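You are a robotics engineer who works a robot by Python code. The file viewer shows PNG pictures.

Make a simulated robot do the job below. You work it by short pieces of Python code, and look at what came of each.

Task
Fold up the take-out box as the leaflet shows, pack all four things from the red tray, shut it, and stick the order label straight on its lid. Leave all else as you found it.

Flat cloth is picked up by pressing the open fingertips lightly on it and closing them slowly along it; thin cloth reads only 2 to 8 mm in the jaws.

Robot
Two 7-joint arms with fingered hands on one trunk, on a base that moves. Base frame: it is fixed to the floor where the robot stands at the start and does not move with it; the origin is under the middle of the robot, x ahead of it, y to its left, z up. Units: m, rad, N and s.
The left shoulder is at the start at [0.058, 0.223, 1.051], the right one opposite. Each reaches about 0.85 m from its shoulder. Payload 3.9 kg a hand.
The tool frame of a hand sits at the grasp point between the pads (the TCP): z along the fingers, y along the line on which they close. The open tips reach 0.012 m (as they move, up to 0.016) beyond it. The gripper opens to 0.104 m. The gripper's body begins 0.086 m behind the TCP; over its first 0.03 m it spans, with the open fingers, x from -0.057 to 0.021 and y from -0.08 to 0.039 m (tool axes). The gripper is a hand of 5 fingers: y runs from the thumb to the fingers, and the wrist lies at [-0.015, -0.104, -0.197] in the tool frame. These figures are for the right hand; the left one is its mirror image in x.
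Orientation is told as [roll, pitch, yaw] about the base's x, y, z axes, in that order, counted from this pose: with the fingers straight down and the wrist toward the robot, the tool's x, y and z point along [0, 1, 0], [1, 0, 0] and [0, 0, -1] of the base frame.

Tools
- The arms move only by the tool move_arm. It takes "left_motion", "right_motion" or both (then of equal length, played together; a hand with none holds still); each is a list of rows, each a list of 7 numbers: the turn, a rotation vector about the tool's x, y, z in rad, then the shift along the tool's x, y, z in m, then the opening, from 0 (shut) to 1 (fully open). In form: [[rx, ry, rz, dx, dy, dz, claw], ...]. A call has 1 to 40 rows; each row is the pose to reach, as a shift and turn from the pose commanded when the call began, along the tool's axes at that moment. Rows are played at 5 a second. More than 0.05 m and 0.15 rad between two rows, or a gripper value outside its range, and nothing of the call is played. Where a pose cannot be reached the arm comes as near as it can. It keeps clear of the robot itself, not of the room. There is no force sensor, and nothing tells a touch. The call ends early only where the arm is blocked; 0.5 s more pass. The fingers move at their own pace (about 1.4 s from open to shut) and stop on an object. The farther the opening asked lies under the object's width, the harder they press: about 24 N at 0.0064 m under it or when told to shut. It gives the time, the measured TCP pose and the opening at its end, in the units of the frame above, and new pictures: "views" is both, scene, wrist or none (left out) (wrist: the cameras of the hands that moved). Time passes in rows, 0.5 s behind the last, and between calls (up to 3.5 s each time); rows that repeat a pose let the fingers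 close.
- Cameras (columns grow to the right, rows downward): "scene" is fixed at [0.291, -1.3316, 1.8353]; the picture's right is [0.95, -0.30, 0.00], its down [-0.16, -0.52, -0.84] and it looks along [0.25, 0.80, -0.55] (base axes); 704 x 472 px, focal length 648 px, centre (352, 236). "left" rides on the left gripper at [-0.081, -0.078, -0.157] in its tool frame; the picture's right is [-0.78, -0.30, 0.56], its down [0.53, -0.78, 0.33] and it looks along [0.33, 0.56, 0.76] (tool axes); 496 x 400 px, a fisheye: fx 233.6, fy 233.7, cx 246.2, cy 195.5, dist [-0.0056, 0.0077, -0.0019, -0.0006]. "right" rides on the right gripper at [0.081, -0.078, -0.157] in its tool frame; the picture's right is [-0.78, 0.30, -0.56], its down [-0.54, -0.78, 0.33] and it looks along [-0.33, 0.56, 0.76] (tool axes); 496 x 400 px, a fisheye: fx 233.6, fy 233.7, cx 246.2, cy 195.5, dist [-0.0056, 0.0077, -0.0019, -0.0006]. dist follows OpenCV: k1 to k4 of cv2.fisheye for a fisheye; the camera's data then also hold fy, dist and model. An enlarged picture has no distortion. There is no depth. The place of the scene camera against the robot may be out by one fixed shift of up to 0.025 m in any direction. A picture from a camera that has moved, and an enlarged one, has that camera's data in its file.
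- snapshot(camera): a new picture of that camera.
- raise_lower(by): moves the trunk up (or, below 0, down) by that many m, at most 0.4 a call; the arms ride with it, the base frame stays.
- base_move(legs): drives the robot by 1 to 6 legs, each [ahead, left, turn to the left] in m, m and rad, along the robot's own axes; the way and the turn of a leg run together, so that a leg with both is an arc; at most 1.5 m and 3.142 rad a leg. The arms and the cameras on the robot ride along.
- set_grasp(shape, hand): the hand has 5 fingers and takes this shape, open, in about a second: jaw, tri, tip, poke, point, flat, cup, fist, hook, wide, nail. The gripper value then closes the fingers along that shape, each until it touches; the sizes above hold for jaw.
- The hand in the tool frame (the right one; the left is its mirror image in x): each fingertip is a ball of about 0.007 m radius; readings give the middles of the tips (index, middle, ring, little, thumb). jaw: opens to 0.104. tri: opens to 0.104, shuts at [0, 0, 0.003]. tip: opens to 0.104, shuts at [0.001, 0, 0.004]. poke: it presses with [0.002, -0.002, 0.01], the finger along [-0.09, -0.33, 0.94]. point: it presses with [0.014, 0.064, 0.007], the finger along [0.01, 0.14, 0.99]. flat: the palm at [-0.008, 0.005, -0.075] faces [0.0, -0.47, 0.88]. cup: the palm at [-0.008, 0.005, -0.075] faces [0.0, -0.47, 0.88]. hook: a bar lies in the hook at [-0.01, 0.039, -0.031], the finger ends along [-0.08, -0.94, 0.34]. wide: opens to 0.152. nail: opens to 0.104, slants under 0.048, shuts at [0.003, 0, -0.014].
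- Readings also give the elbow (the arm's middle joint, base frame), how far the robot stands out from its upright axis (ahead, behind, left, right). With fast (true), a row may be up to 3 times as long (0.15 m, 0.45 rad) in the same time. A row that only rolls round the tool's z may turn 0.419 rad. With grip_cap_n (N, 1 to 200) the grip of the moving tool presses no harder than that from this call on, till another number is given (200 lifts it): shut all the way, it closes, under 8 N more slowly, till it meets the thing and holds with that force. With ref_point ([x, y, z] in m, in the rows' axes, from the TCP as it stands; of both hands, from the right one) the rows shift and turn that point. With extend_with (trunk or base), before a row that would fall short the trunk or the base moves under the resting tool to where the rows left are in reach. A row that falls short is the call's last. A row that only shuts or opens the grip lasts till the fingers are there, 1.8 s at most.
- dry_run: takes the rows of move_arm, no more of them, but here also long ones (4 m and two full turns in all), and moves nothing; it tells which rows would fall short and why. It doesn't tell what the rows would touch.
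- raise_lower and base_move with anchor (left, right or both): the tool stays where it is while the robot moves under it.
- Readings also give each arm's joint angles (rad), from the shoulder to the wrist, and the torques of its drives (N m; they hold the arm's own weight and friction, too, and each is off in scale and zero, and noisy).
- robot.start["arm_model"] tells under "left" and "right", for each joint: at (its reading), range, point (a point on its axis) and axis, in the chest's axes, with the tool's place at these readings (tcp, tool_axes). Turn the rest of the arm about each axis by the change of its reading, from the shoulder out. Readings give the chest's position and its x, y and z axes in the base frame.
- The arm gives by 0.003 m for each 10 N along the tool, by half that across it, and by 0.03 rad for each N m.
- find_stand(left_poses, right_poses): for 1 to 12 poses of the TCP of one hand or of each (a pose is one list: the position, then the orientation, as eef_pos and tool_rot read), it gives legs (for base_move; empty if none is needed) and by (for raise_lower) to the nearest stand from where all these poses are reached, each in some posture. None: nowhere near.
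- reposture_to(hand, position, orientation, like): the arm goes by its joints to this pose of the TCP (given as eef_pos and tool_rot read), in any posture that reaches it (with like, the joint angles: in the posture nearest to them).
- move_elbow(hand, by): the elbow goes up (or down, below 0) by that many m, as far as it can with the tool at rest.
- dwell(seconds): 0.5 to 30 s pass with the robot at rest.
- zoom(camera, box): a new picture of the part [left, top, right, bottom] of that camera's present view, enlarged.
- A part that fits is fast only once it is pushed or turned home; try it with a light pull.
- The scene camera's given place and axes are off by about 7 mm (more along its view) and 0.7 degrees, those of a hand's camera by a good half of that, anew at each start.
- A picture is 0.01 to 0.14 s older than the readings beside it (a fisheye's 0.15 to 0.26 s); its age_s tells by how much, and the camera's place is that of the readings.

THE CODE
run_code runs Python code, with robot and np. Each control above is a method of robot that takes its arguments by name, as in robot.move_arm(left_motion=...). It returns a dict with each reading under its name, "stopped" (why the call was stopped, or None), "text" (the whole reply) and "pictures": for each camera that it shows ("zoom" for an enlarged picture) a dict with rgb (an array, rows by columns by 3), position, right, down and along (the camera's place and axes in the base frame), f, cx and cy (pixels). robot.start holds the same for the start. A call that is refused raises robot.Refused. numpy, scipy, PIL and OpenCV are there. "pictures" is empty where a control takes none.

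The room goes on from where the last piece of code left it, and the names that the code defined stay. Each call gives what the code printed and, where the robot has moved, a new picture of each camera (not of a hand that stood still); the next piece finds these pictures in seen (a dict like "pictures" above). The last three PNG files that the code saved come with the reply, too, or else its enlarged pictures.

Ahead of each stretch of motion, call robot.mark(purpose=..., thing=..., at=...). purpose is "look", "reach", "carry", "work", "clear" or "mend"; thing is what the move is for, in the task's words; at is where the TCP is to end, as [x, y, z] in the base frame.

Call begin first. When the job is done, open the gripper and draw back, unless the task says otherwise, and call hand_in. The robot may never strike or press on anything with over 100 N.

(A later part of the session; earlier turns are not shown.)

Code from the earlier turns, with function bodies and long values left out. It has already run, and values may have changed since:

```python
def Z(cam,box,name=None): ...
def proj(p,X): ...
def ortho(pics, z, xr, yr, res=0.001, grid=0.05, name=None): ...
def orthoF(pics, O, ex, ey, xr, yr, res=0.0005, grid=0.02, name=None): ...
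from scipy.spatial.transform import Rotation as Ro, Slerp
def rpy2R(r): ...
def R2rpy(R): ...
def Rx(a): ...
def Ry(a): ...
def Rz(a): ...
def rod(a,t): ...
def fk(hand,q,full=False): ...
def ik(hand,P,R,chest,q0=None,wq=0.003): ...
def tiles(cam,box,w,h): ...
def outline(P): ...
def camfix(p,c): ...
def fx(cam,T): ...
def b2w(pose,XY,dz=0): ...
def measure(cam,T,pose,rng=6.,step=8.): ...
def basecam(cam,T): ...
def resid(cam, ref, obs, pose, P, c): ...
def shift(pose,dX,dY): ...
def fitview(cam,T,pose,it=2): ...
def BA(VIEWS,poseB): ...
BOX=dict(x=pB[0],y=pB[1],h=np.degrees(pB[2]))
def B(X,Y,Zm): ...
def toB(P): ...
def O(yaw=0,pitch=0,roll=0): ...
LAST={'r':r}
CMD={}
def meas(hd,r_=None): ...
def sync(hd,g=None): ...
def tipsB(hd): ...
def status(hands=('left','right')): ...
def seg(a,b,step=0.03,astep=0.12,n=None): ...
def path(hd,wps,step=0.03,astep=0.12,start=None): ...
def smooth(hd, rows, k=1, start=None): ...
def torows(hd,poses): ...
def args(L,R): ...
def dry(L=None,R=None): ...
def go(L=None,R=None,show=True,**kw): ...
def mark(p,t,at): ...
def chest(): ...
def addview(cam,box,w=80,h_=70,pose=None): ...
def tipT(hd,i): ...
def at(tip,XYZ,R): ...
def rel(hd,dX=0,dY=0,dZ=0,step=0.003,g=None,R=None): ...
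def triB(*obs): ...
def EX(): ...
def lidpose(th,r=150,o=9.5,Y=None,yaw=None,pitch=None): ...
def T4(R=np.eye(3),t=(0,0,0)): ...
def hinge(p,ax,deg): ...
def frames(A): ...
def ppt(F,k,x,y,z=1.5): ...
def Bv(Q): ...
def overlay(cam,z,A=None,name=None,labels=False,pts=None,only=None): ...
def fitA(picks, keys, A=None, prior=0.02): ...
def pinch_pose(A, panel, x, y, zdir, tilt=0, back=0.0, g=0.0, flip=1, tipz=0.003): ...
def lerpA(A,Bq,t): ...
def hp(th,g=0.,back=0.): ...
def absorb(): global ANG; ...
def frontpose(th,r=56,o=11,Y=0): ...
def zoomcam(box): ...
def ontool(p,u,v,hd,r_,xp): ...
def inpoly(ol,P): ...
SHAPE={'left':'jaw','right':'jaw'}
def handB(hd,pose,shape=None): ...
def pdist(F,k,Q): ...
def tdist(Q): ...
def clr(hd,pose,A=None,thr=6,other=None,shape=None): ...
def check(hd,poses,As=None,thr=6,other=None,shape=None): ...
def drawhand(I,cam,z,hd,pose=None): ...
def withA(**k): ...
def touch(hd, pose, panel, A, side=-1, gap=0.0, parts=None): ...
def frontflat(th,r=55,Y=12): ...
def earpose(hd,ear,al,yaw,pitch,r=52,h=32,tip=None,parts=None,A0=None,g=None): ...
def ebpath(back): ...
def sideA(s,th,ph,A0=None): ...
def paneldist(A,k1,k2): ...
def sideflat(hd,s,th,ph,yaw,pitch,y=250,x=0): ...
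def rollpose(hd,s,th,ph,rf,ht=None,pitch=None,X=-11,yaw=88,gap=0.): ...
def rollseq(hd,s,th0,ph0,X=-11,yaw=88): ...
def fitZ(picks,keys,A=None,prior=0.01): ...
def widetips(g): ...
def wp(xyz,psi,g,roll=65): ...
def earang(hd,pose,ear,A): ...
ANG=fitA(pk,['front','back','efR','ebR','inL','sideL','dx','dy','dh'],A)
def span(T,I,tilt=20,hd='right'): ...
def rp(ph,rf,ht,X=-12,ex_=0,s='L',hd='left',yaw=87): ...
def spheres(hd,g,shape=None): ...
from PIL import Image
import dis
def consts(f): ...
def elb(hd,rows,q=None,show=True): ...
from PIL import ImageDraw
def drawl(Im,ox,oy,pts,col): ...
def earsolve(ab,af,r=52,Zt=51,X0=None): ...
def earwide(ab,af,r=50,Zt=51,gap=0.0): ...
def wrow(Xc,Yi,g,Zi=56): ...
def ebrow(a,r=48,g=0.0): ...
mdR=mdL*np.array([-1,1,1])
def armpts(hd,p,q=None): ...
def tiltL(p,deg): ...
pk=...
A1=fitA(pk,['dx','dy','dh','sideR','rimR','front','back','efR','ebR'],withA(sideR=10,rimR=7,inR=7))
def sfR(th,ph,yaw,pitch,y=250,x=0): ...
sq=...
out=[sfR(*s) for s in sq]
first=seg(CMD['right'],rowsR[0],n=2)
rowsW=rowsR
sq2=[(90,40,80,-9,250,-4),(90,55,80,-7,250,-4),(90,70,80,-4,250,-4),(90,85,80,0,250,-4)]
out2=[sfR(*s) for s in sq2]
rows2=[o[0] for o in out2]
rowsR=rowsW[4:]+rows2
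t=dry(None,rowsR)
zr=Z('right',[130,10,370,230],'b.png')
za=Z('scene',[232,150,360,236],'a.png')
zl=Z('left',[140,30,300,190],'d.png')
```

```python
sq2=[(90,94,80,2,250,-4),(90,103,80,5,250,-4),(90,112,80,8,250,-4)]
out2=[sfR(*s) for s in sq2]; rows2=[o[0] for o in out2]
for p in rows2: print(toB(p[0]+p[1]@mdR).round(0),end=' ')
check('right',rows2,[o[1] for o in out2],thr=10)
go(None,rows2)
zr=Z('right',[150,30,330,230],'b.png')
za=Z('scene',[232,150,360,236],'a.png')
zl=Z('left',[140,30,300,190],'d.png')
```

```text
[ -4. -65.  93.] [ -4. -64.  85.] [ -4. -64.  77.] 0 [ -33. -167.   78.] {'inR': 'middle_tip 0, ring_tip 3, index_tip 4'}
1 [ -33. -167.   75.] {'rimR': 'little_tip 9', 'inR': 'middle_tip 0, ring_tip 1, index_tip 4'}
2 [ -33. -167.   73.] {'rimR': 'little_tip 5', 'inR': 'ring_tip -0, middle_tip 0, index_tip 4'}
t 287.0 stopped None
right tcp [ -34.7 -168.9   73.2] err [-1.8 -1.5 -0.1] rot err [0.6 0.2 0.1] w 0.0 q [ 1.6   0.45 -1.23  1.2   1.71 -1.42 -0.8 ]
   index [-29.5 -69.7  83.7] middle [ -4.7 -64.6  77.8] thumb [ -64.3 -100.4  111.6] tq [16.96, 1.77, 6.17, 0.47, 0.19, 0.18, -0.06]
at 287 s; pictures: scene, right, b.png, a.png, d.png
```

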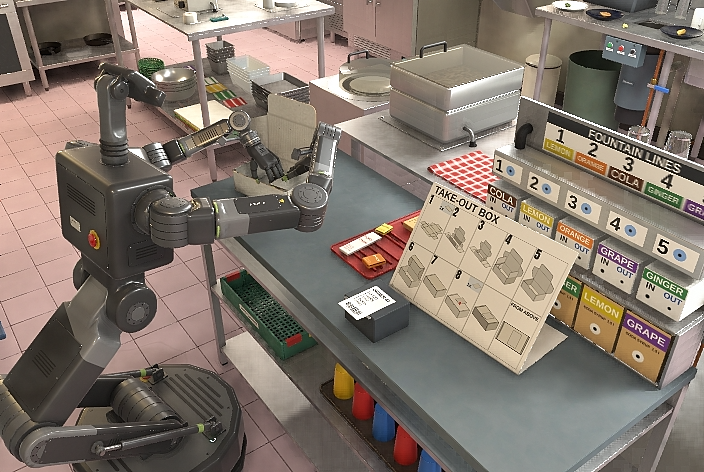

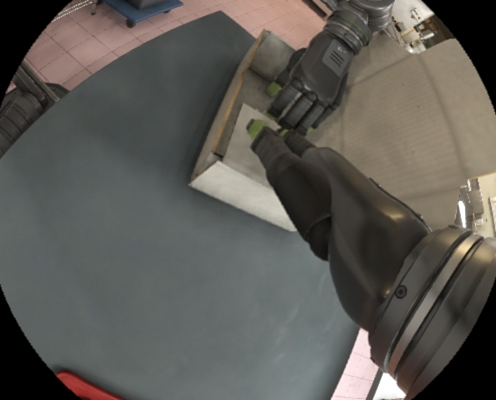

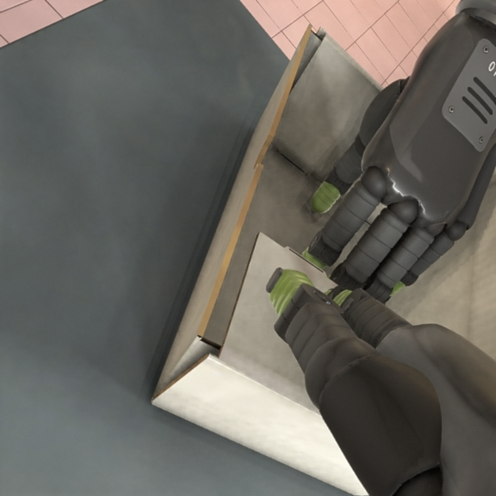

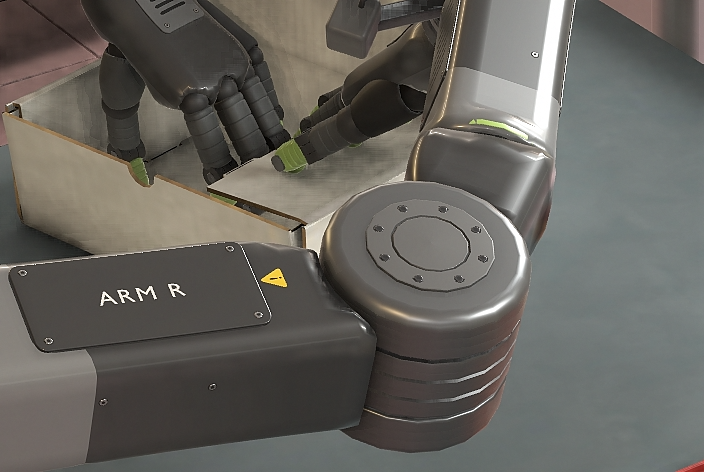

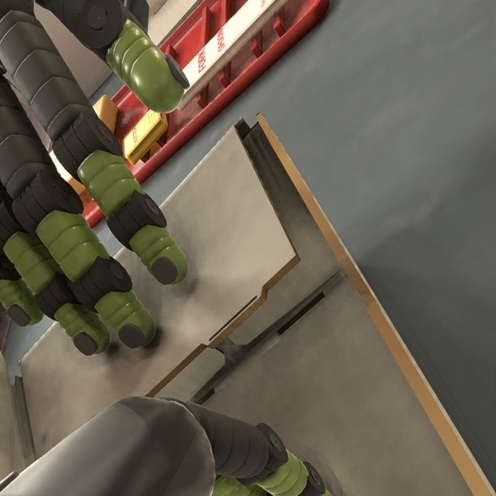

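```python
Rj=O(86,-8,0)
rowsR=path('right',[(at(mdR,(-4,-66,105),O(81,3,0)),O(81,3,0),1.0,0.016),(at(mdR,(-2,-66,150),O(84,-4,0)),O(84,-4,0),1.0,0.025),(B(-13,-148,158),Rj,1.0,0.025)])
print([toB(p[0]+p[1]@mdR).round(0) for p in rowsR])
check('right',rowsR[-2:],[withA(sideR=62,rimR=40,inR=40)]*2,thr=15)
t=dry(None,rowsR); assert t.startswith('every')
mark('reach','right inner flap of the take-out box',rowsR[-1][0])
go(None,rowsR)
zr=Z('right',[150,60,350,280],'b.png')
za=Z('scene',[232,150,360,236],'a.png')
zl=Z('left',[140,10,320,190],'d.png')
```

```text
[array([ -4., -65.,  91.]), array([ -4., -66., 105.]), array([ -3., -66., 128.]), array([ -2., -66., 150.]), array([  1., -57., 170.]), array([  5., -48., 191.])]
every row is in reach
right fingertips at the last pose, as now bent (base frame): [[0.633, 0.476, 0.986], [0.646, 0.499, 0.988], [0.671, 0.501, 0.986], [0.702, 0.492, 0.994], [0.63, 0.425, 1.003]]
t 289.1 stopped None
right tcp [ -14.3 -147.7  158.7] err [-1.3  0.3  0.7] rot err [-0.1  0.2  0. ] w 0.0 q [ 1.65  0.38 -1.07  0.99  1.91 -1.5  -1.  ]
   index [-19.8 -55.1 197.2] middle [  4.8 -46.4 192.6] thumb [-51.4 -95.1 212.6] tq [18.4, 0.0, 6.27, 0.8, 0.74, 0.49, 0.02]
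at 289 s; pictures: scene, right, b.png, a.png, d.png
```

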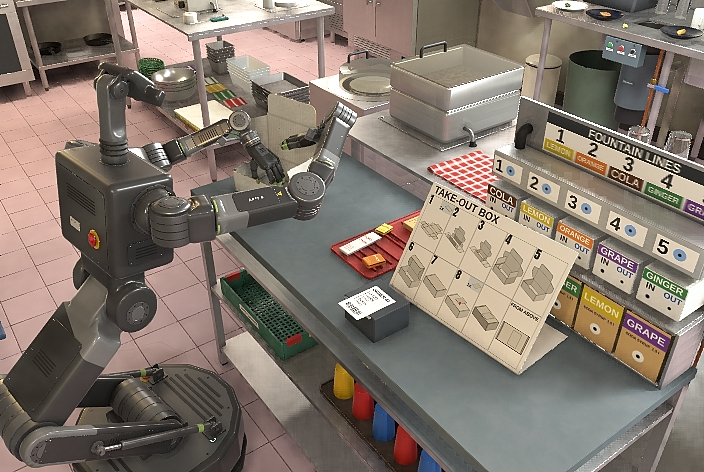

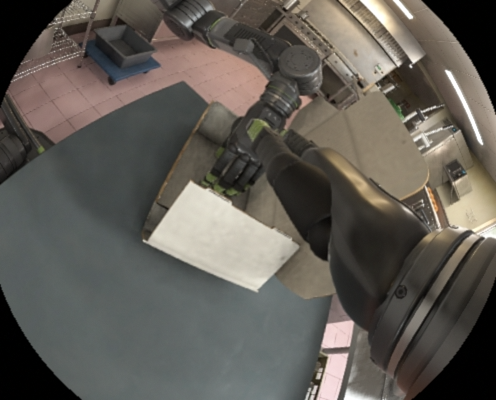

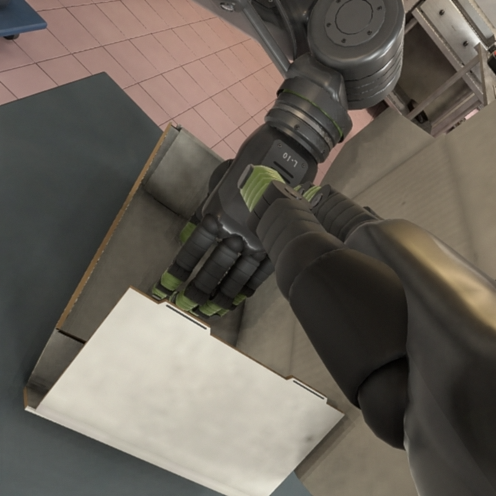

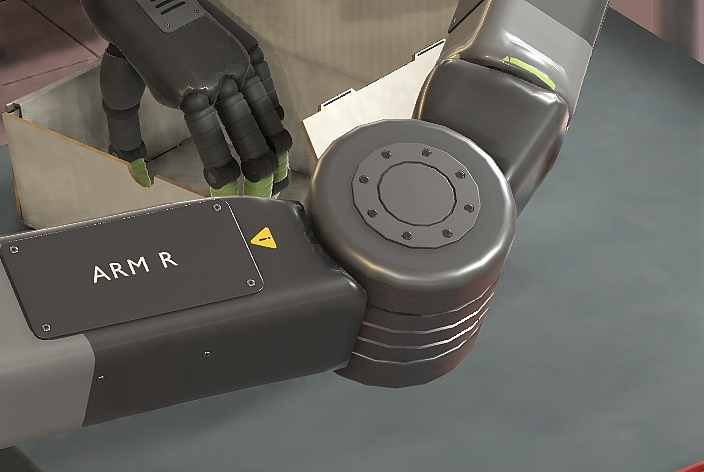

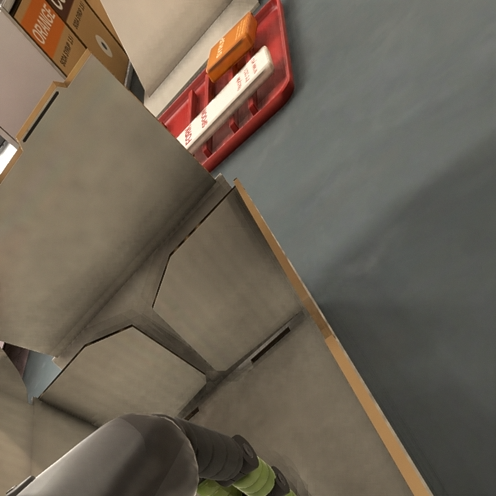

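```python
r=robot.set_grasp(shape='jaw',hand='right'); LAST['r']=r; SHAPE['right']='jaw'
CMD['right']=(CMD['right'][0],CMD['right'][1],1.0)
pk=[('right',zr,131,288,'inR',-68.4,-279.4),('right',zr,345,415,'inR',68.4,-279.4),('right',zr,26,409,'sideR',-75.4,-196.5),('right',zr,57,329,'front',-152.3,-115),('right',zr,169,122,'front',-152.3,115),
('left',zl,88,54,'inR',-68.4,-279.4),('left',zl,221,175,'sideR',-75.4,-196.5),('left',zl,236,179,'front',-152.3,-115),('left',zl,33,400,'back',152.7,-115),('left',zl,153,307,'efR',-134,-185.1),('left',zl,132,326,'ebR',134,-185.1),('scene',za,302,121,'inR',-68.4,-279.4),('scene',za,22,222,'front',-74.3,115),('scene',za,4,113,'front',-152.3,115)]
A1=fitA(pk,['dx','dy','dh','sideR','rimR','inR','front','back','efR','ebR'],withA(sideR=60,rimR=36,inR=36))
overlay('right',zr,A1,'b.png'); overlay('left',zl,A1,'d.png')
th0=A1['sideR']; ph0=A1['rimR']+A1['inR']; print(th0,ph0)
ANG.update(A1); absorb()
Q=rollseq('right','R',th0,ph0,X=11,yaw=88)
print(type(Q),len(Q),type(Q[0]),len(Q[0]))
```

```text
{'dx': np.float64(0.4), 'dy': np.float64(1.4), 'dh': np.float64(-0.4), 'sideR': np.float64(61.1), 'rimR': np.float64(36.0), 'inR': np.float64(21.9), 'front': np.float64(84.4), 'back': np.float64(86.5), 'efR': np.float64(87.7), 'ebR': np.float64(80.7)} res [1.3 0.5 0.3 1.9 2.9 0.4 1.7 2.4 2.  0.6 0.5 1.9 1.4 1.5]
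61.09534925726494 57.91961389448606
<class 'list'> 14 <class 'tuple'> 3
at 290 s; pictures: scene, right, b.png, d.png
```

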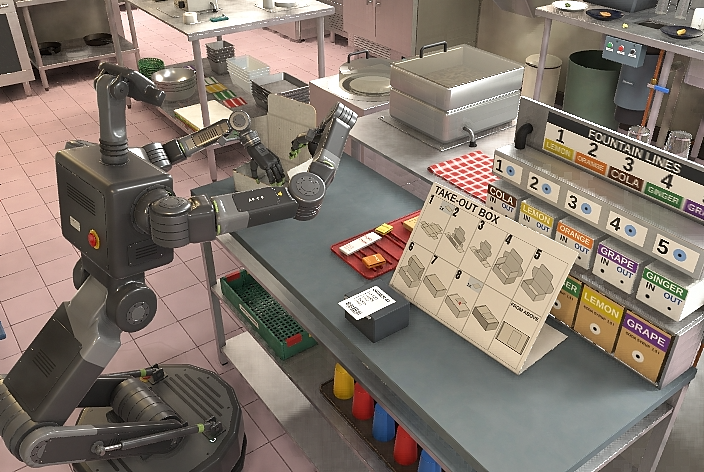

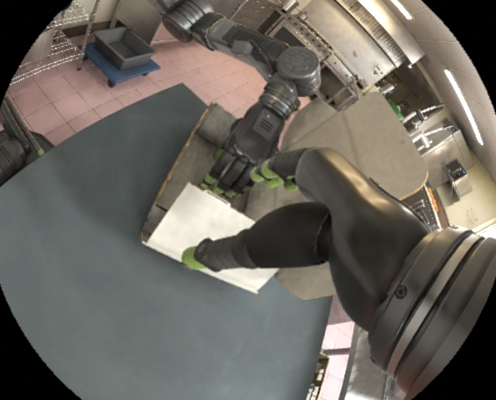

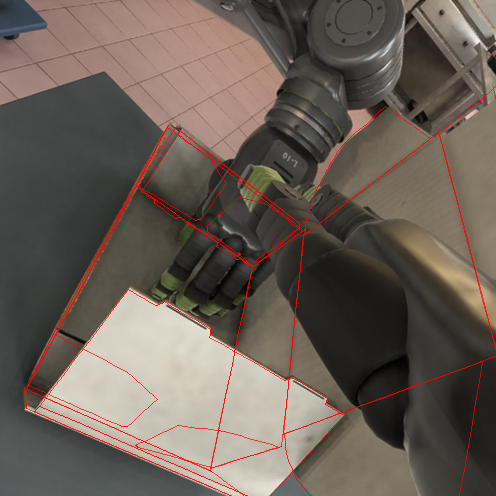

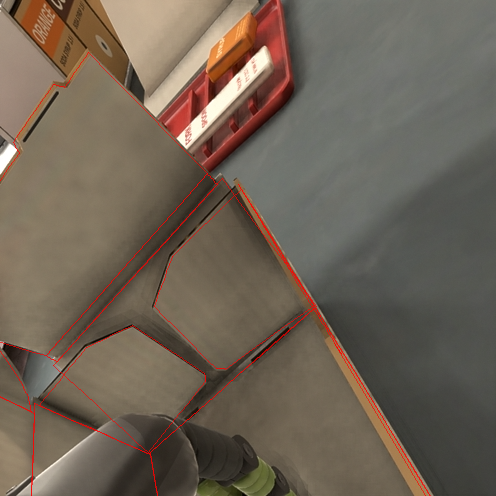

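```python
print([type(x) for x in Q[0]])
Q=rollseq('right','R',th0,ph0,X=-11,yaw=88)
for q_ in Q:
    p=q_[0] if isinstance(q_[0],tuple) else q_
    print(q_[0] if not hasattr(q_[0],'shape') else toB(q_[0]).round(0), [type(x) for x in q_]); break
o=rp(104,56,47,X=-12,s='R',hd='right',yaw=87); print([type(x) for x in o],len(o))
dis.dis(rp)
```

```text
[<class 'tuple'>, <class 'dict'>, <class 'int'>]
(array([0.71695746, 0.37178469, 0.90231448]), array([[-0.83965609, -0.50357066, -0.20345575],
       [-0.54311845,  0.77851557,  0.31454071],
       [ 0.        ,  0.37460659, -0.92718385]]), 1.0) [<class 'tuple'>, <class 'dict'>, <class 'int'>]
[<class 'numpy.ndarray'>, <class 'numpy.ndarray'>, <class 'float'>] 3
  2           RESUME                   0

  3           LOAD_GLOBAL              1 (rollpose + NULL)
              LOAD_FAST_LOAD_FAST    101 (hd, s)
              LOAD_CONST               1 (90)
              LOAD_FAST_LOAD_FAST      1 (ph, rf)
              LOAD_FAST_LOAD_FAST     35 (ht, X)
              LOAD_FAST                7 (yaw)
              LOAD_CONST               2 (('ht', 'X', 'yaw'))
              CALL_KW                  8
              UNPACK_SEQUENCE          3
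              UNPACK_SEQUENCE          3
              STORE_FAST_STORE_FAST  137 (P, R)
              STORE_FAST_STORE_FAST  171 (g, A)
              STORE_FAST_LOAD_FAST   200 (p, P)
              LOAD_FAST                9 (R)
              LOAD_CONST               0 (None)
              LOAD_CONST               0 (None)
              BUILD_SLICE              2
              LOAD_CONST               3 (1)
              BUILD_TUPLE              2
              BINARY_SUBSCR
              LOAD_FAST                4 (ex_)
              BINARY_OP                5 (*)
              LOAD_CONST               4 (2000)
              BINARY_OP               11 (/)
              BINARY_OP               10 (-)
              LOAD_FAST_LOAD_FAST    154 (R, g)
              LOAD_FAST                4 (ex_)
              LOAD_CONST               5 (104)
              BINARY_OP               11 (/)
              BINARY_OP                0 (+)
              BUILD_TUPLE              3
              RETURN_VALUE
at 290 s; pictures: none, as the robot has not moved
```

```python
def pe(R): return Ro.from_matrix(Rz(BOX['h']).T@R@O(0,0,0).T@Rz(BOX['h'])).as_euler('ZYX',degrees=True).round(0)
def mtips(p,sh='jaw',hd='right'):
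    n,Q_,r_=handB(hd,p,sh); o={}
    for i,a in enumerate(n):
        if 'tip' in a: o[a[:-4]]=Q_[i].round(0)
    return o
print('now',clr('right',CMD['right'],ANG,thr=20,other=CMD['left']))
for p,A,x in Q:
    t=mtips(p)
    print(toB(p[0]).round(0),pe(p[1]),round(p[2],2),'th',round(A['sideR']),'ph',round(A['rimR']+A['inR']),'mid',t['middle'],'thumb',t['thumb'],clr('right',p,A,thr=8,other=CMD['left']))
```

```text
now {}
[ -11. -193.  112.] [ 88. -22.   0.] 1.0 th 61 ph 58 mid [   2. -137.  131.] thumb [ -13. -248.   88.] {'inR': 'middle_tip -1, index_tip -0, ring_tip 2'}
[ -11. -163.  111.] [ 88. -22.   0.] 1.0 th 73 ph 62 mid [   2. -107.  130.] thumb [ -13. -218.   87.] {'inR': 'middle_tip -1, index_tip -0, ring_tip 3'}
[ -11. -133.  102.] [ 88. -22.   0.] 1.0 th 84 ph 68 mid [  2. -78. 120.] thumb [ -13. -188.   78.] {'inR': 'middle_tip -1, index_tip -1, ring_tip 3'}
[ -11. -116.   89.] [ 88. -22.   0.] 1.0 th 90 ph 77 mid [  2. -61. 107.] thumb [ -13. -171.   65.] {'inR': 'middle_tip -1, index_tip -1, ring_tip 3'}
[ -11. -103.   71.] [ 88. -24.   0.] 0.84 th 90 ph 96 mid [  1. -55.  88.] thumb [ -13. -149.   48.] {'inR': 'middle_tip -2, index_tip -1, ring_tip 2'}
[-11. -97.  68.] [ 88. -19.  -0.] 0.7 th 90 ph 106 mid [  1. -55.  78.] thumb [ -13. -139.   51.] {'inR': 'middle_tip -2, index_tip -1, ring_tip 2'}
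[-11. -94.  62.] [ 88. -15.  -0.] 0.58 th 90 ph 116 mid [  1. -57.  68.] thumb [ -12. -130.   49.] {'efR': 'thumb_tip 2, thumb 4', 'sideR': 'thumb_tip 3, thumb 5', 'rimR': 'thumb 7', 'inR': 'middle_tip -2, index_tip -1, ring_tip 2'}
[-11. -94.  54.] [ 88. -12.   0.] 0.51 th 90 ph 127 mid [  1. -61.  57.] thumb [ -12. -127.   44.] {'efR': 'thumb_tip -1, thumb 1', 'sideR': 'thumb_tip 0, thumb 2', 'rimR': 'thumb 4', 'inR': 'middle_tip -2, index_tip -1, ring_tip 1'}
[-11. -97.  46.] [ 88. -12.  -0.] 0.45 th 90 ph 138 mid [  1. -67.  48.] thumb [ -12. -127.   37.] {'efR': 'thumb_tip -1, thumb 2', 'sideR': 'thumb_tip 0, thumb 2', 'rimR': 'thumb 4', 'inR': 'middle_tip -2, index_tip -1, ring_tip 1'}
[ -11. -101.   39.] [ 88. -11.   0.] 0.37 th 90 ph 149 mid [  1. -74.  40.] thumb [ -12. -127.   31.] {'efR': 'thumb_tip -1, thumb 2', 'sideR': 'thumb_tip 0, thumb 3', 'rimR': 'thumb 5', 'inR': 'middle_tip -2, index_tip -1, ring_tip 0'}
[ -11. -105.   33.] [ 88. -11.  -0.] 0.3 th 90 ph 159 mid [  1. -82.  33.] thumb [ -12. -127.   26.] {'efR': 'thumb_tip -1, thumb 3', 'sideR': 'thumb_tip 0, thumb 3', 'rimR': 'thumb 7', 'inR': 'middle_tip -2, index_tip -1, ring_tip -0'}
[ -11. -108.   29.] [ 88. -10.  -0.] 0.23 th 90 ph 167 mid [  1. -89.  28.] thumb [ -12. -127.   23.] {'efR': 'thumb_tip -1, thumb 3', 'ebR': 'thumb_tip 8', 'sideR': 'thumb_tip 0, thumb 4', 'rimR': 'little 4', 'inR': 'middle_tip -1, index_tip -1, ring_tip -1'}
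[ -11. -111.   25.] [88. -9.  0.] 0.17 th 90 ph 174 mid [  1. -95.  24.] thumb [ -12. -127.   20.] {'efR': 'thumb_tip -1, thumb 3', 'ebR': 'thumb_tip 8', 'sideR': 'thumb_tip 0, thumb 4, little 7', 'rimR': 'little 0, index 7', 'inR': 'middle_tip -1, little_tip -1, ring_tip -1'}
[ -11. -114.   23.] [88. -5.  0.] 0.11 th 90 ph 180 mid [   0. -101.   20.] thumb [ -11. -127.   19.] {'efR': 'thumb_tip -1, thumb 3, index_tip 7', 'ebR': 'thumb_tip 7', 'sideR': 'thumb_tip -0, thumb 4, little_tip 6', 'rimR': 'little 0, index 7', 'inR': 'little_tip -2, middle_tip -1, ring_tip -1'}
at 290 s; pictures: none, as the robot has not moved
```

```python
def fingerpose(th,ph,rf,pitch,g,X=-11,yaw=88):
    A=withA(sideR=th,rimR=ph*0.55,inR=ph*0.45); F=frames(A); R=O(yaw,pitch,0)
    c=ppt(F,'inR',0,-203.6-rf,-7.5); c[0]=X
    t=np.array([0,(7+52*g)/1000,0.0037])
    return (at(t,c,R),R,g),A
G=0.62
sq=[(61,58,56,-20,G),(70,62,56,-20,G),(79,66,56,-20,G),(87,72,56,-20,G),(90,82,56,-20,G),(90,94,56,-19,G),(90,105,56,-17,G),(90,116,56,-15,0.59)]
out=[fingerpose(*s) for s in sq]
p0=out[0][0]; b=toB(p0[0])
pre=path('right',[(B(-11,-178,152),O(88,-15,0),G,0.03),(B(-11,b[1]-10,b[2]+10),p0[1],G,0.02)])
pre=[(p[0],p[1],G) for p in pre]
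rowsR=pre+[o[0] for o in out]
As=[ANG]*len(pre)+[o[1] for o in out]
for p,A in zip(rowsR,As):
    t=mtips(p); print(toB(p[0]).round(0),'mid',t['middle'],'thumb',t['thumb'],clr('right',p,A,thr=8,other=CMD['left']))
t=dry(None,rowsR)
```

```text
[ -12. -164.  155.] mid [   1. -125.  159.] thumb [ -14. -203.  145.] {'inR': 'middle_tip 6, index_tip 6'}
[ -11. -178.  152.] mid [   1. -139.  158.] thumb [ -12. -216.  139.] {}
[ -11. -181.  142.] mid [   1. -143.  150.] thumb [ -12. -219.  127.] {}
[ -11. -184.  132.] mid [   1. -146.  141.] thumb [ -12. -221.  116.] {}
[ -12. -174.  122.] mid [  -0. -136.  131.] thumb [ -14. -211.  106.] {'inR': 'index_tip -1, middle_tip -1, ring_tip 2'}
[ -12. -150.  121.] mid [  -0. -112.  130.] thumb [ -14. -187.  105.] {'inR': 'middle_tip -1, index_tip -1, ring_tip 3'}
[ -12. -127.  116.] mid [ -0. -89. 125.] thumb [ -14. -164.  100.] {'inR': 'middle_tip -1, index_tip -1, ring_tip 3'}
[ -12. -106.  105.] mid [ -0. -68. 115.] thumb [ -14. -143.   89.] {'inR': 'middle_tip -1, index_tip -1, ring_tip 3'}
[-12. -96.  93.] mid [ -0. -58. 102.] thumb [ -14. -133.   77.] {'efR': 'thumb_tip 7', 'sideR': 'thumb_tip 6', 'rimR': 'thumb_tip 6', 'inR': 'middle_tip -1, index_tip -1, ring_tip 3'}
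[-12. -93.  81.] mid [ -0. -55.  90.] thumb [ -14. -130.   66.] {'efR': 'thumb_tip 3', 'sideR': 'thumb_tip 3, thumb 6', 'rimR': 'thumb 6, thumb_tip 6', 'inR': 'middle_tip -1, index_tip -1, ring_tip 3'}
[-12. -93.  71.] mid [ -0. -55.  79.] thumb [ -14. -131.   57.] {'efR': 'thumb_tip 3, thumb 6', 'sideR': 'thumb_tip 4, thumb 6', 'rimR': 'thumb 7', 'inR': 'middle_tip -1, index_tip -1, ring_tip 2'}
[-12. -94.  61.] mid [ -0. -57.  67.] thumb [ -14. -130.   49.] {'efR': 'thumb_tip 3, thumb 4', 'sideR': 'thumb_tip 3, thumb 5', 'rimR': 'thumb 7', 'inR': 'middle_tip -1, index_tip -1, ring_tip 2'}
every row is in reach
right fingertips at the last pose, as now bent (base frame): [[0.623, 0.495, 0.864], [0.636, 0.505, 0.863], [0.649, 0.517, 0.869], [0.669, 0.516, 0.885], [0.684, 0.402, 0.834]]
at 290 s; pictures: scene
```

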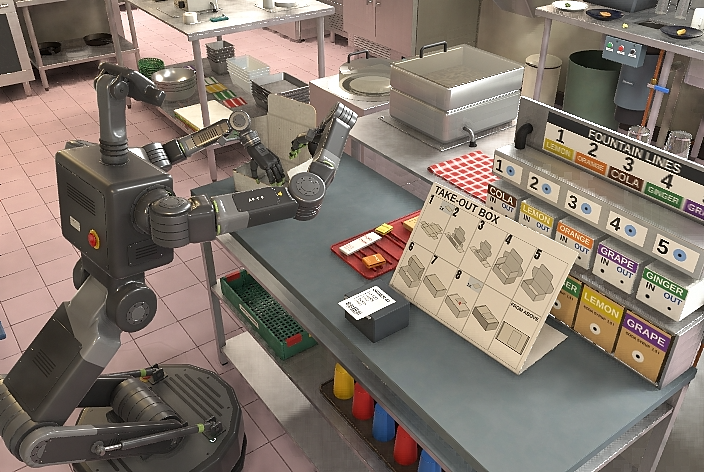

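```python
pre=path('right',[(B(-11,-181,158),O(88,-15,0),G,0.03),(B(-11,b[1]-11,b[2]+10),p0[1],G,0.016)])
pre=[(p[0],p[1],G) for p in pre]
rowsR=pre+[o[0] for o in out]
mark('work','right inner flap of the take-out box: roll it over the ears',B(-11,-114,23))
go(None,rowsR,grip_cap_n=18); status(['left'])
zr=Z('right',[140,90,330,300],'b.png')
zl=Z('left',[140,30,300,190],'d.png')
```

```text
t 293.1 stopped None
right tcp [-16.7 -95.3  62.2] err [-4.4 -1.6  0.7] rot err [ 0.3 -0.   0. ] w 0.0611 q [ 1.45  0.34 -1.08  1.02  1.93 -1.3  -1.11]
   index [-21.8 -56.9  68.4] middle [ -4.6 -58.1  67.9] thumb [ -17.5 -130.6   48.9] tq [16.89, 1.26, 5.29, 1.91, 0.42, 0.36, 0.0]
t 293.1 stopped None
left tcp [-10.9  40.3  14.8] err [ 0.8 -2.   4.8] rot err [ 0.  -0.5 -0.2] w 0.0614 q [ 1.22  0.44 -0.74  1.26  1.42 -1.51 -0.89]
   index [-16.9   2.5  10.6] middle [-0.2  2.3 10.7] thumb [-11.1  79.8  11.9] tq [10.98, 1.4, 2.37, 2.6, 0.24, -0.12, 0.04]
at 293 s; pictures: scene, right, b.png, d.png
```

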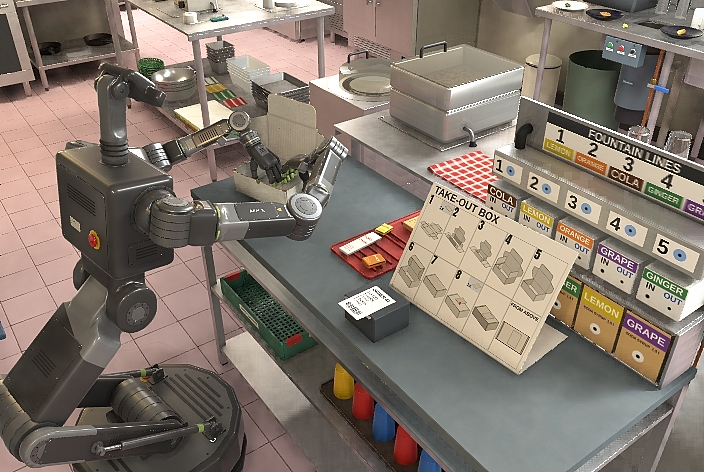

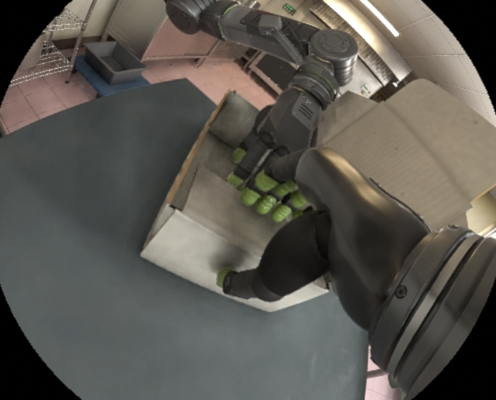

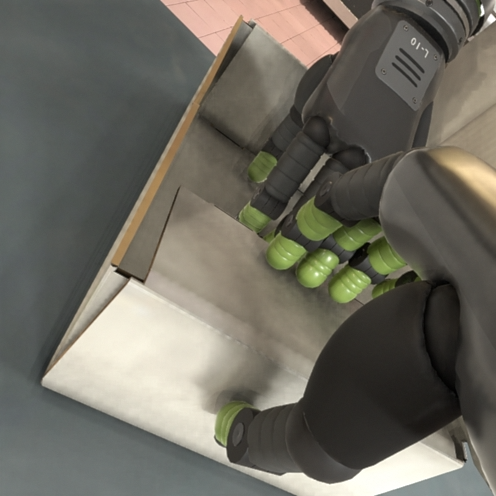

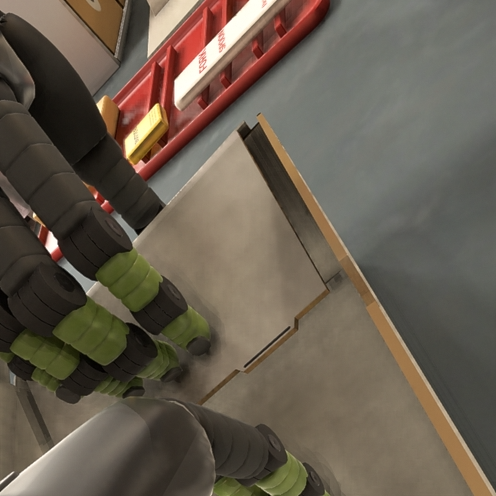

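```python
def rpR(ph,rf,ht,X=-9): return rp(ph,rf,ht,X=X,s='R',hd='right',yaw=88)
k1=rpR(127,56,42); k2=rpR(138,55,35); k3=rpR(149,55,29)
dY=Rz(BOX['h'])@np.array([0,0.002,0])
k1,k2,k3=[(k[0]+dY,k[1],k[2]) for k in (k1,k2,k3)]
rowsR=seg(CMD['right'],k1,n=3)+seg(k1,k2,n=3)+seg(k2,k3,n=3)
rowsR=[(p[0],p[1],max(0.33,p[2]-0.06)) for p in rowsR]
go(None,rowsR); status(['left'])
zr=Z('right',[140,90,330,300],'b.png')
zl=Z('left',[140,30,300,190],'d.png')
```

```text
t 295.4 stopped None
right tcp [  -9.6 -101.8   39.7] err [-0.6 -3.1  1.1] rot err [-0.1 -0.3 -0.1] w 0.0406 q [ 1.46  0.31 -1.11  0.98  1.87 -1.32 -1.12]
   index [-14.6 -74.7  40.6] middle [  2.4 -75.4  40.4] thumb [ -10.4 -125.7   32.9] tq [16.44, -2.19, 5.07, 2.37, 0.87, 0.8, -0.08]
t 295.4 stopped None
left tcp [-10.9  40.4  14.8] err [ 0.8 -1.8  4.8] rot err [ 0.  -0.5 -0.2] w 0.0619 q [ 1.22  0.44 -0.74  1.26  1.42 -1.51 -0.89]
   index [-16.9   2.6  10.6] middle [-0.2  2.4 10.7] thumb [-11.1  79.9  11.9] tq [10.92, 0.59, 2.26, 2.67, 0.57, 0.04, 0.03]
at 297 s; pictures: scene, right, b.png, d.png
```

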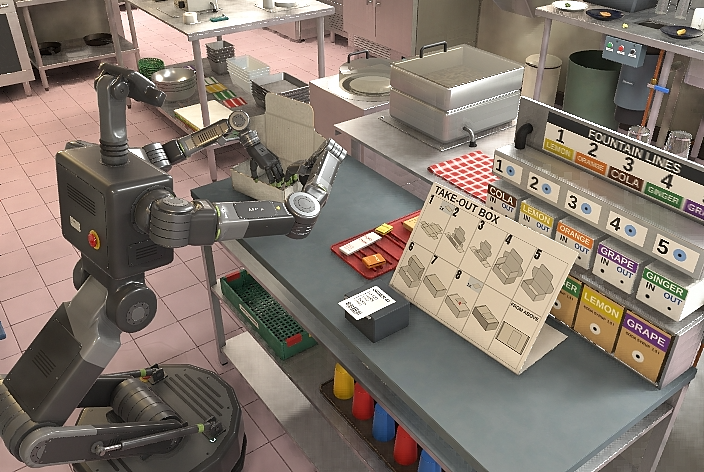

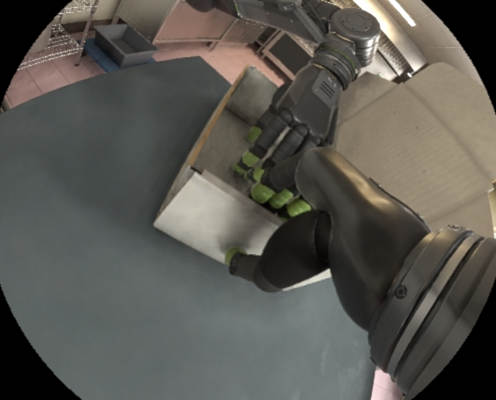

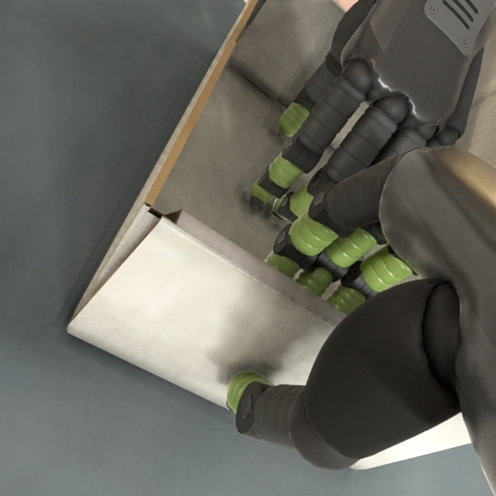

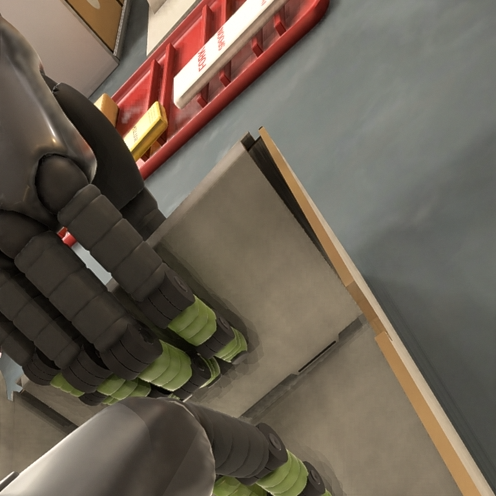

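```python
za=Z('scene',[225,150,353,236],'a.png')
pk=[('right',zr,68,330,'floor',-74.3,-117),('right',zr,146,204,'front',-152.3,-115),('right',zr,162,217,'sideR',-75.4,-196.5),('right',zr,181,211,'inR',-71.3,-203.6),
('left',zl,262,128,'front',-152.3,-115),('left',zl,361,315,'inR',-68.4,-279.4),('left',zl,240,143,'inR',-71.3,-203.6),('left',zl,352,285,'front',-152.3,-10.6),('left',zl,381,333,'front',-152.3,10.6),('left',zl,20,389,'back',152.7,-115)]
A1=fitA(pk,['dx','dy','dh','sideR','rimR','inR','front','back'],withA(sideR=90,rimR=75,inR=75,efR=90,ebR=90,dy=8))
overlay('right',zr,A1,'b.png'); overlay('left',zl,A1,'d.png'); overlay('scene',za,A1,'a.png')
```

```text
{'dx': np.float64(-0.4), 'dy': np.float64(3.7), 'dh': np.float64(0.0), 'sideR': np.float64(86.6), 'rimR': np.float64(101.5), 'inR': np.float64(44.3), 'front': np.float64(85.7), 'back': np.float64(86.3)} res [4.6 3.3 0.6 0.6 0.7 0.8 1.1 2.5 3.  1.3]
at 297 s; pictures: b.png, d.png, a.png
```

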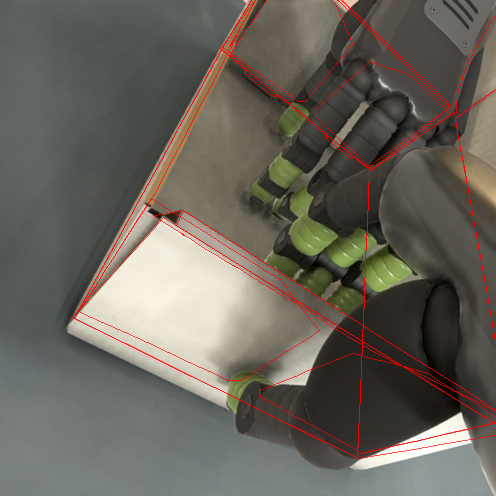

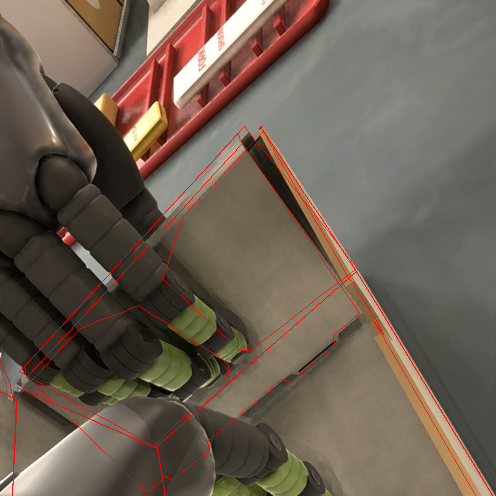

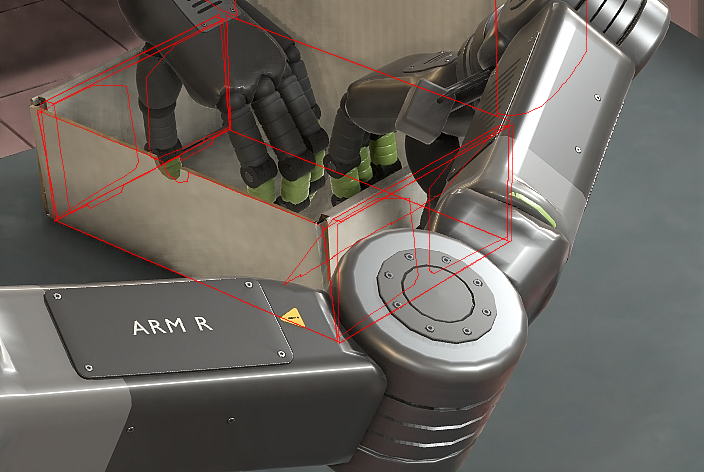

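```python
r=LAST['r']; print(r['robot x, y, heading'] if 'robot x, y, heading' in r else [k for k in r if 'robot' in k], r['chest position'], r['chest axes'])
A0=withA(sideR=89,rimR=85,inR=62,efR=90,ebR=90,dy=6)
fitA([('scene',za,31,106,'front',-152.3,115),('scene',za,48,217,'front',-74.3,115),('scene',za,320,224,'front',-152.3,-115),('scene',za,159,160,'front',-152.3,10.6),('scene',za,187,172,'front',-152.3,-10.6)],['dx','dy','dh'],A0)
fitA(pk[:2]+[('right',zr,226,64,'floor',-71,109)],['dx','dy','dz'],A0)
fitA([pk[4],pk[7],pk[8],pk[9]],['dx','dy','dh'],A0)
print(zr['position'],zl['position'],zr['age_s'])
```

```text
[0.1231, 0.1752, 0.501] [0.1397, 0.1883, 1.0566] [[0.8663, 0.4698, -0.1694], [-0.4767, 0.8791, 0.0004], [0.1491, 0.0804, 0.9856]]
{'dx': np.float64(1.9), 'dy': np.float64(9.1), 'dh': np.float64(1.0)} res [1.9 3.6 0.5 0.6 1.7]
{'dx': np.float64(0.7), 'dy': np.float64(-1.7), 'dz': np.float64(0.8)} res [1.4 0.3 2.5]
{'dx': np.float64(1.6), 'dy': np.float64(6.1), 'dh': np.float64(-0.8)} res [1.4 0.2 0.6 1.3]
[0.6529 0.3139 0.9667] [0.4691 0.5811 0.9622] 0.231
at 297 s; pictures: none, as the robot has not moved
```

```python
zb=Z('scene',[230,150,310,204],'a.png')
I=Image.fromarray(zb['rgb']).resize((1408,944),Image.BICUBIC); d=ImageDraw.Draw(I); p=fx('scene',zb)
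for hd in ('left','right'):
    for t in tipsB(hd):
        u,v=proj(p,B(*t)); u,v=2*u+1,2*v+1; d.ellipse([u-36,v-36,u+36,v+36],outline=(255,0,0))
I.save('a.png')
for hd,z in (('left',zl),('right',zr)):
    P,R=meas(hd); c=np.array([0.081*(1 if hd=='right' else -1),-0.078,-0.157]); print(hd,(P+R@c).round(4),z['position'])
```

```text
left [0.4713 0.5809 0.9609] [0.4691 0.5811 0.9622]
right [0.6548 0.3145 0.9694] [0.6529 0.3139 0.9667]
at 297 s; pictures: a.png
```

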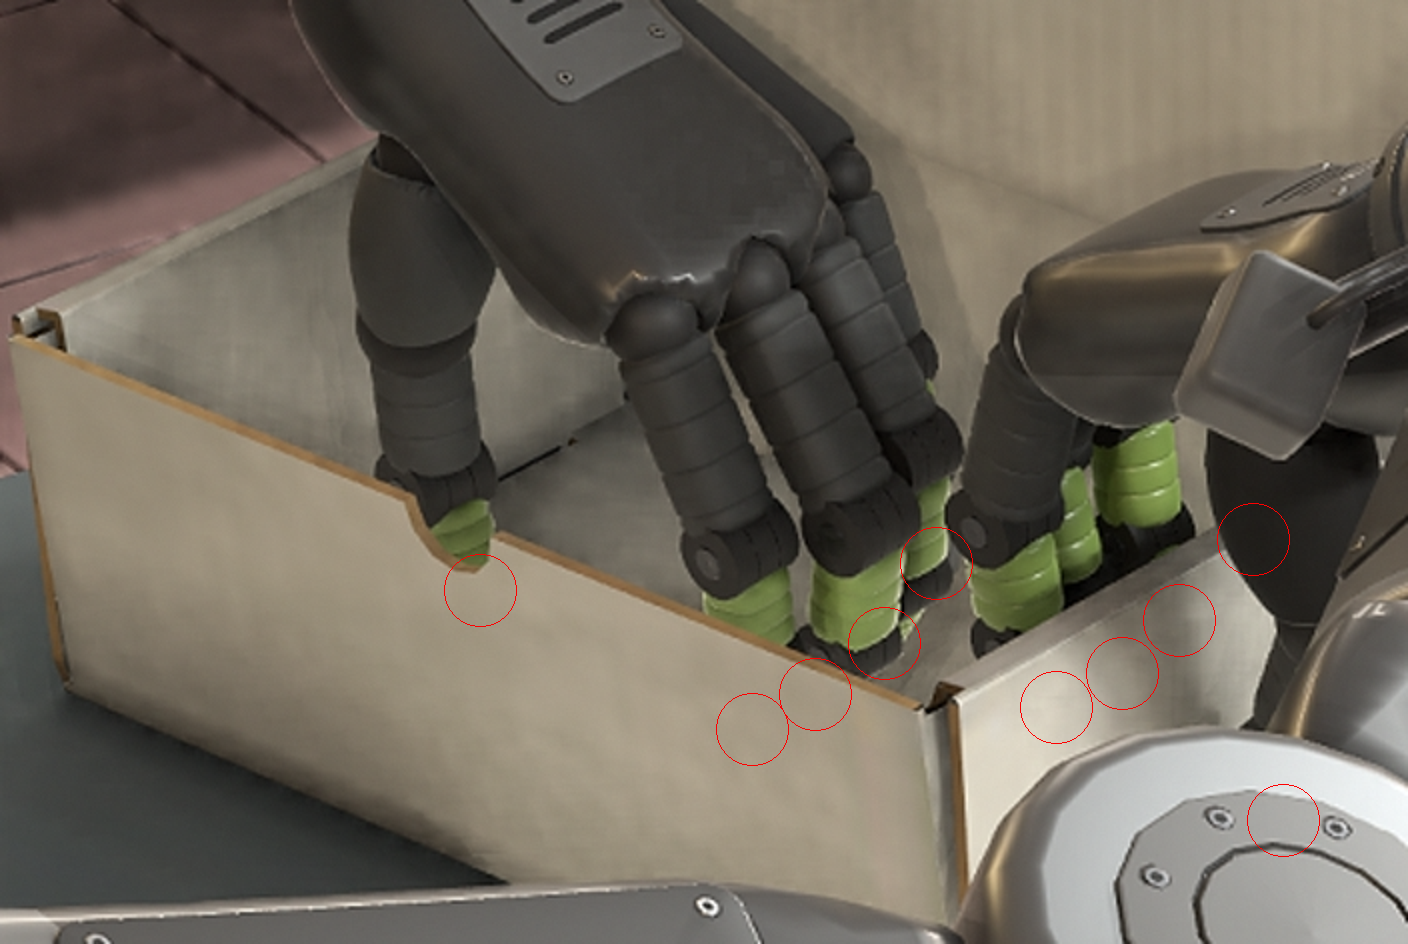

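```python
dY=Rz(BOX['h'])@np.array([0,0.004,0])
ks=[rpR(159,55,24),rpR(167,56,21),rpR(174,58,18),rpR(180,59,17)]
ks=[(k[0]+dY,k[1],k[2]) for k in ks]
rowsR=seg(CMD['right'],ks[0],n=2)+seg(ks[0],ks[1],n=3)+seg(ks[1],ks[2],n=3)+seg(ks[2],ks[3],n=3)
rowsR=[(p[0],p[1],max(0.0,p[2]-0.05)) for p in rowsR]
rowsR[-1]=(rowsR[-1][0],rowsR[-1][1],0.0)
print([(toB(p[0]).round(0).tolist(),round(p[2],2)) for p in rowsR])
go(None,rowsR,grip_cap_n=12); status(['left'])
zr=Z('right',[140,90,330,300],'b.png')
zl=Z('left',[140,30,300,190],'d.png')
zb=Z('scene',[230,150,326,215],'a.png')
```

```text
[([-9.0, -100.0, 36.0], np.float64(0.26)), ([-9.0, -101.0, 33.0], np.float64(0.25)), ([-9.0, -102.0, 32.0], np.float64(0.23)), ([-9.0, -103.0, 30.0], np.float64(0.2)), ([-9.0, -104.0, 29.0], np.float64(0.18)), ([-9.0, -105.0, 28.0], np.float64(0.16)), ([-9.0, -106.0, 26.0], np.float64(0.14)), ([-9.0, -107.0, 25.0], np.float64(0.12)), ([-9.0, -108.0, 24.0], np.float64(0.1)), ([-9.0, -109.0, 24.0], np.float64(0.08)), ([-9.0, -110.0, 23.0], 0.0)]
t 299.4 stopped None
right tcp [  -9.8 -103.5   34.1] err [-0.8  6.4 10.8] rot err [1.4 0.2 0.4] w 0.025 q [ 1.46  0.31 -1.12  0.97  1.85 -1.32 -1.13]
   index [-15.5 -83.2  32.9] middle [  2.1 -82.1  34.2] thumb [ -10.  -116.1   31. ] tq [7.8, 7.87, -0.82, -2.68, -3.17, -1.38, -0.07]
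t 299.4 stopped None
left tcp [-11.5  43.2  15.2] err [0.2 0.9 5.2] rot err [ 0.  -0.5 -0.2] w 0.0623 q [ 1.22  0.44 -0.74  1.26  1.42 -1.51 -0.89]
   index [-17.6   5.4  11. ] middle [-0.8  3.9 10.6] thumb [-11.8  82.7  12.3] tq [11.48, 0.64, 2.24, 2.36, 0.31, -0.3, 0.05]
at 299 s; pictures: scene, right, b.png, d.png, a.png
```

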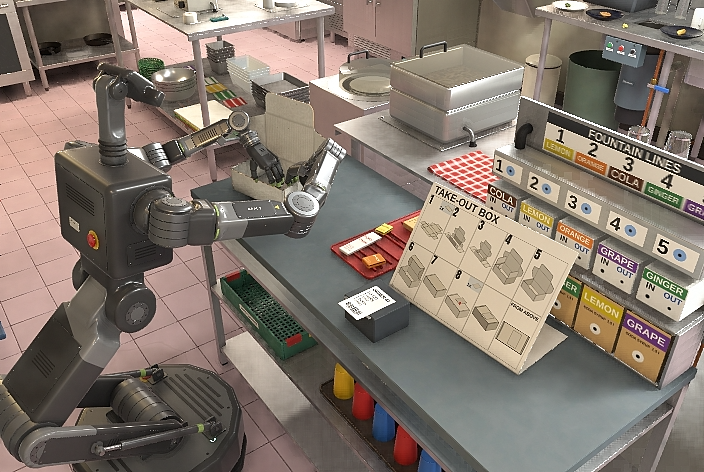

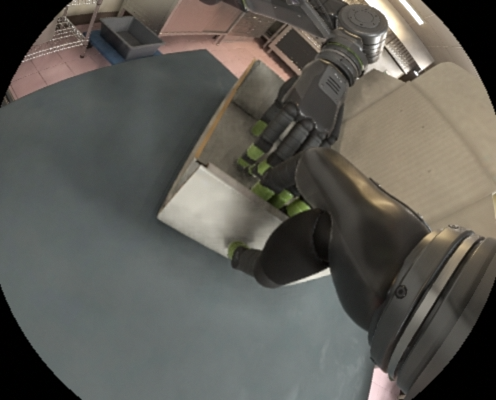

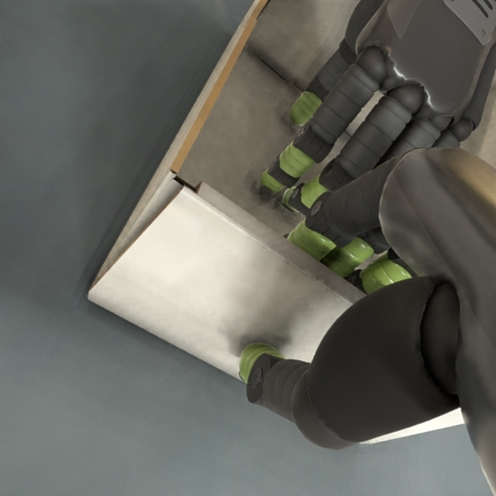

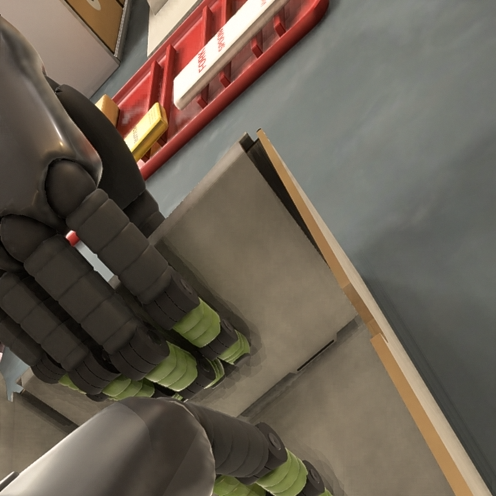

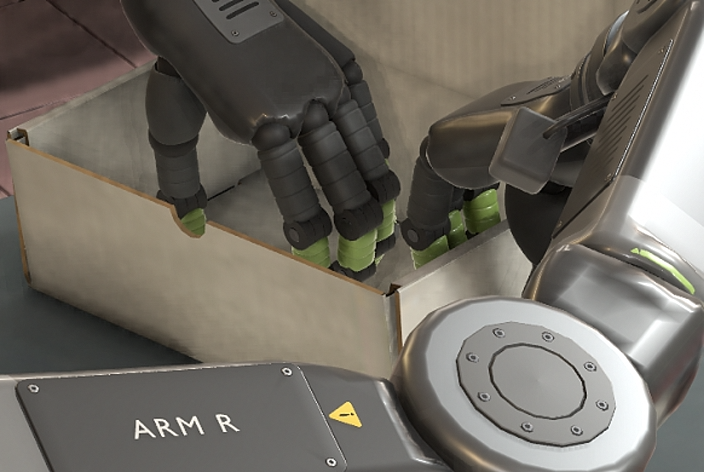

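```python
R=CMD['right'][1]
rowsR=[(B(-9,-106,30),R,0.0),(B(-9,-103.5,35),R,0.0),(B(-9,-103,36.5),R,0.0),(B(-9,-103.5,36.5),R,0.0),(B(-9,-104,36.5),R,0.0)]
go(None,rowsR,grip_cap_n=16); status(['left'])
zr=Z('right',[140,90,330,300],'b.png')
zl=Z('left',[140,30,300,190],'d.png')
zb=Z('scene',[230,150,326,215],'a.png')
```

```text
t 301.0 stopped None
right tcp [ -12.2 -104.1   36.1] err [-3.2 -0.1 -0.4] rot err [ 0.3  0.1 -0.1] w 0.0223 q [ 1.47  0.31 -1.12  0.98  1.84 -1.33 -1.1 ]
   index [-17.4 -84.8  34.2] middle [ -0.7 -84.5  35.2] thumb [ -12.  -117.3   32.2] tq [18.5, 3.08, 5.78, 1.04, 0.16, 0.25, 0.08]
t 301.0 stopped None
left tcp [-11.7  41.7  13.8] err [ 0.  -0.5  3.8] rot err [ 0.4 -0.2 -0.2] w 0.0639 q [ 1.22  0.44 -0.74  1.26  1.42 -1.51 -0.88]
   index [-17.7   4.    9.3] middle [-0.8  5.2  9.8] thumb [-11.7  79.5   9.7] tq [10.85, 1.09, 2.68, 2.66, 0.55, 0.06, 0.0]
at 301 s; pictures: scene, b.png, d.png, a.png
```

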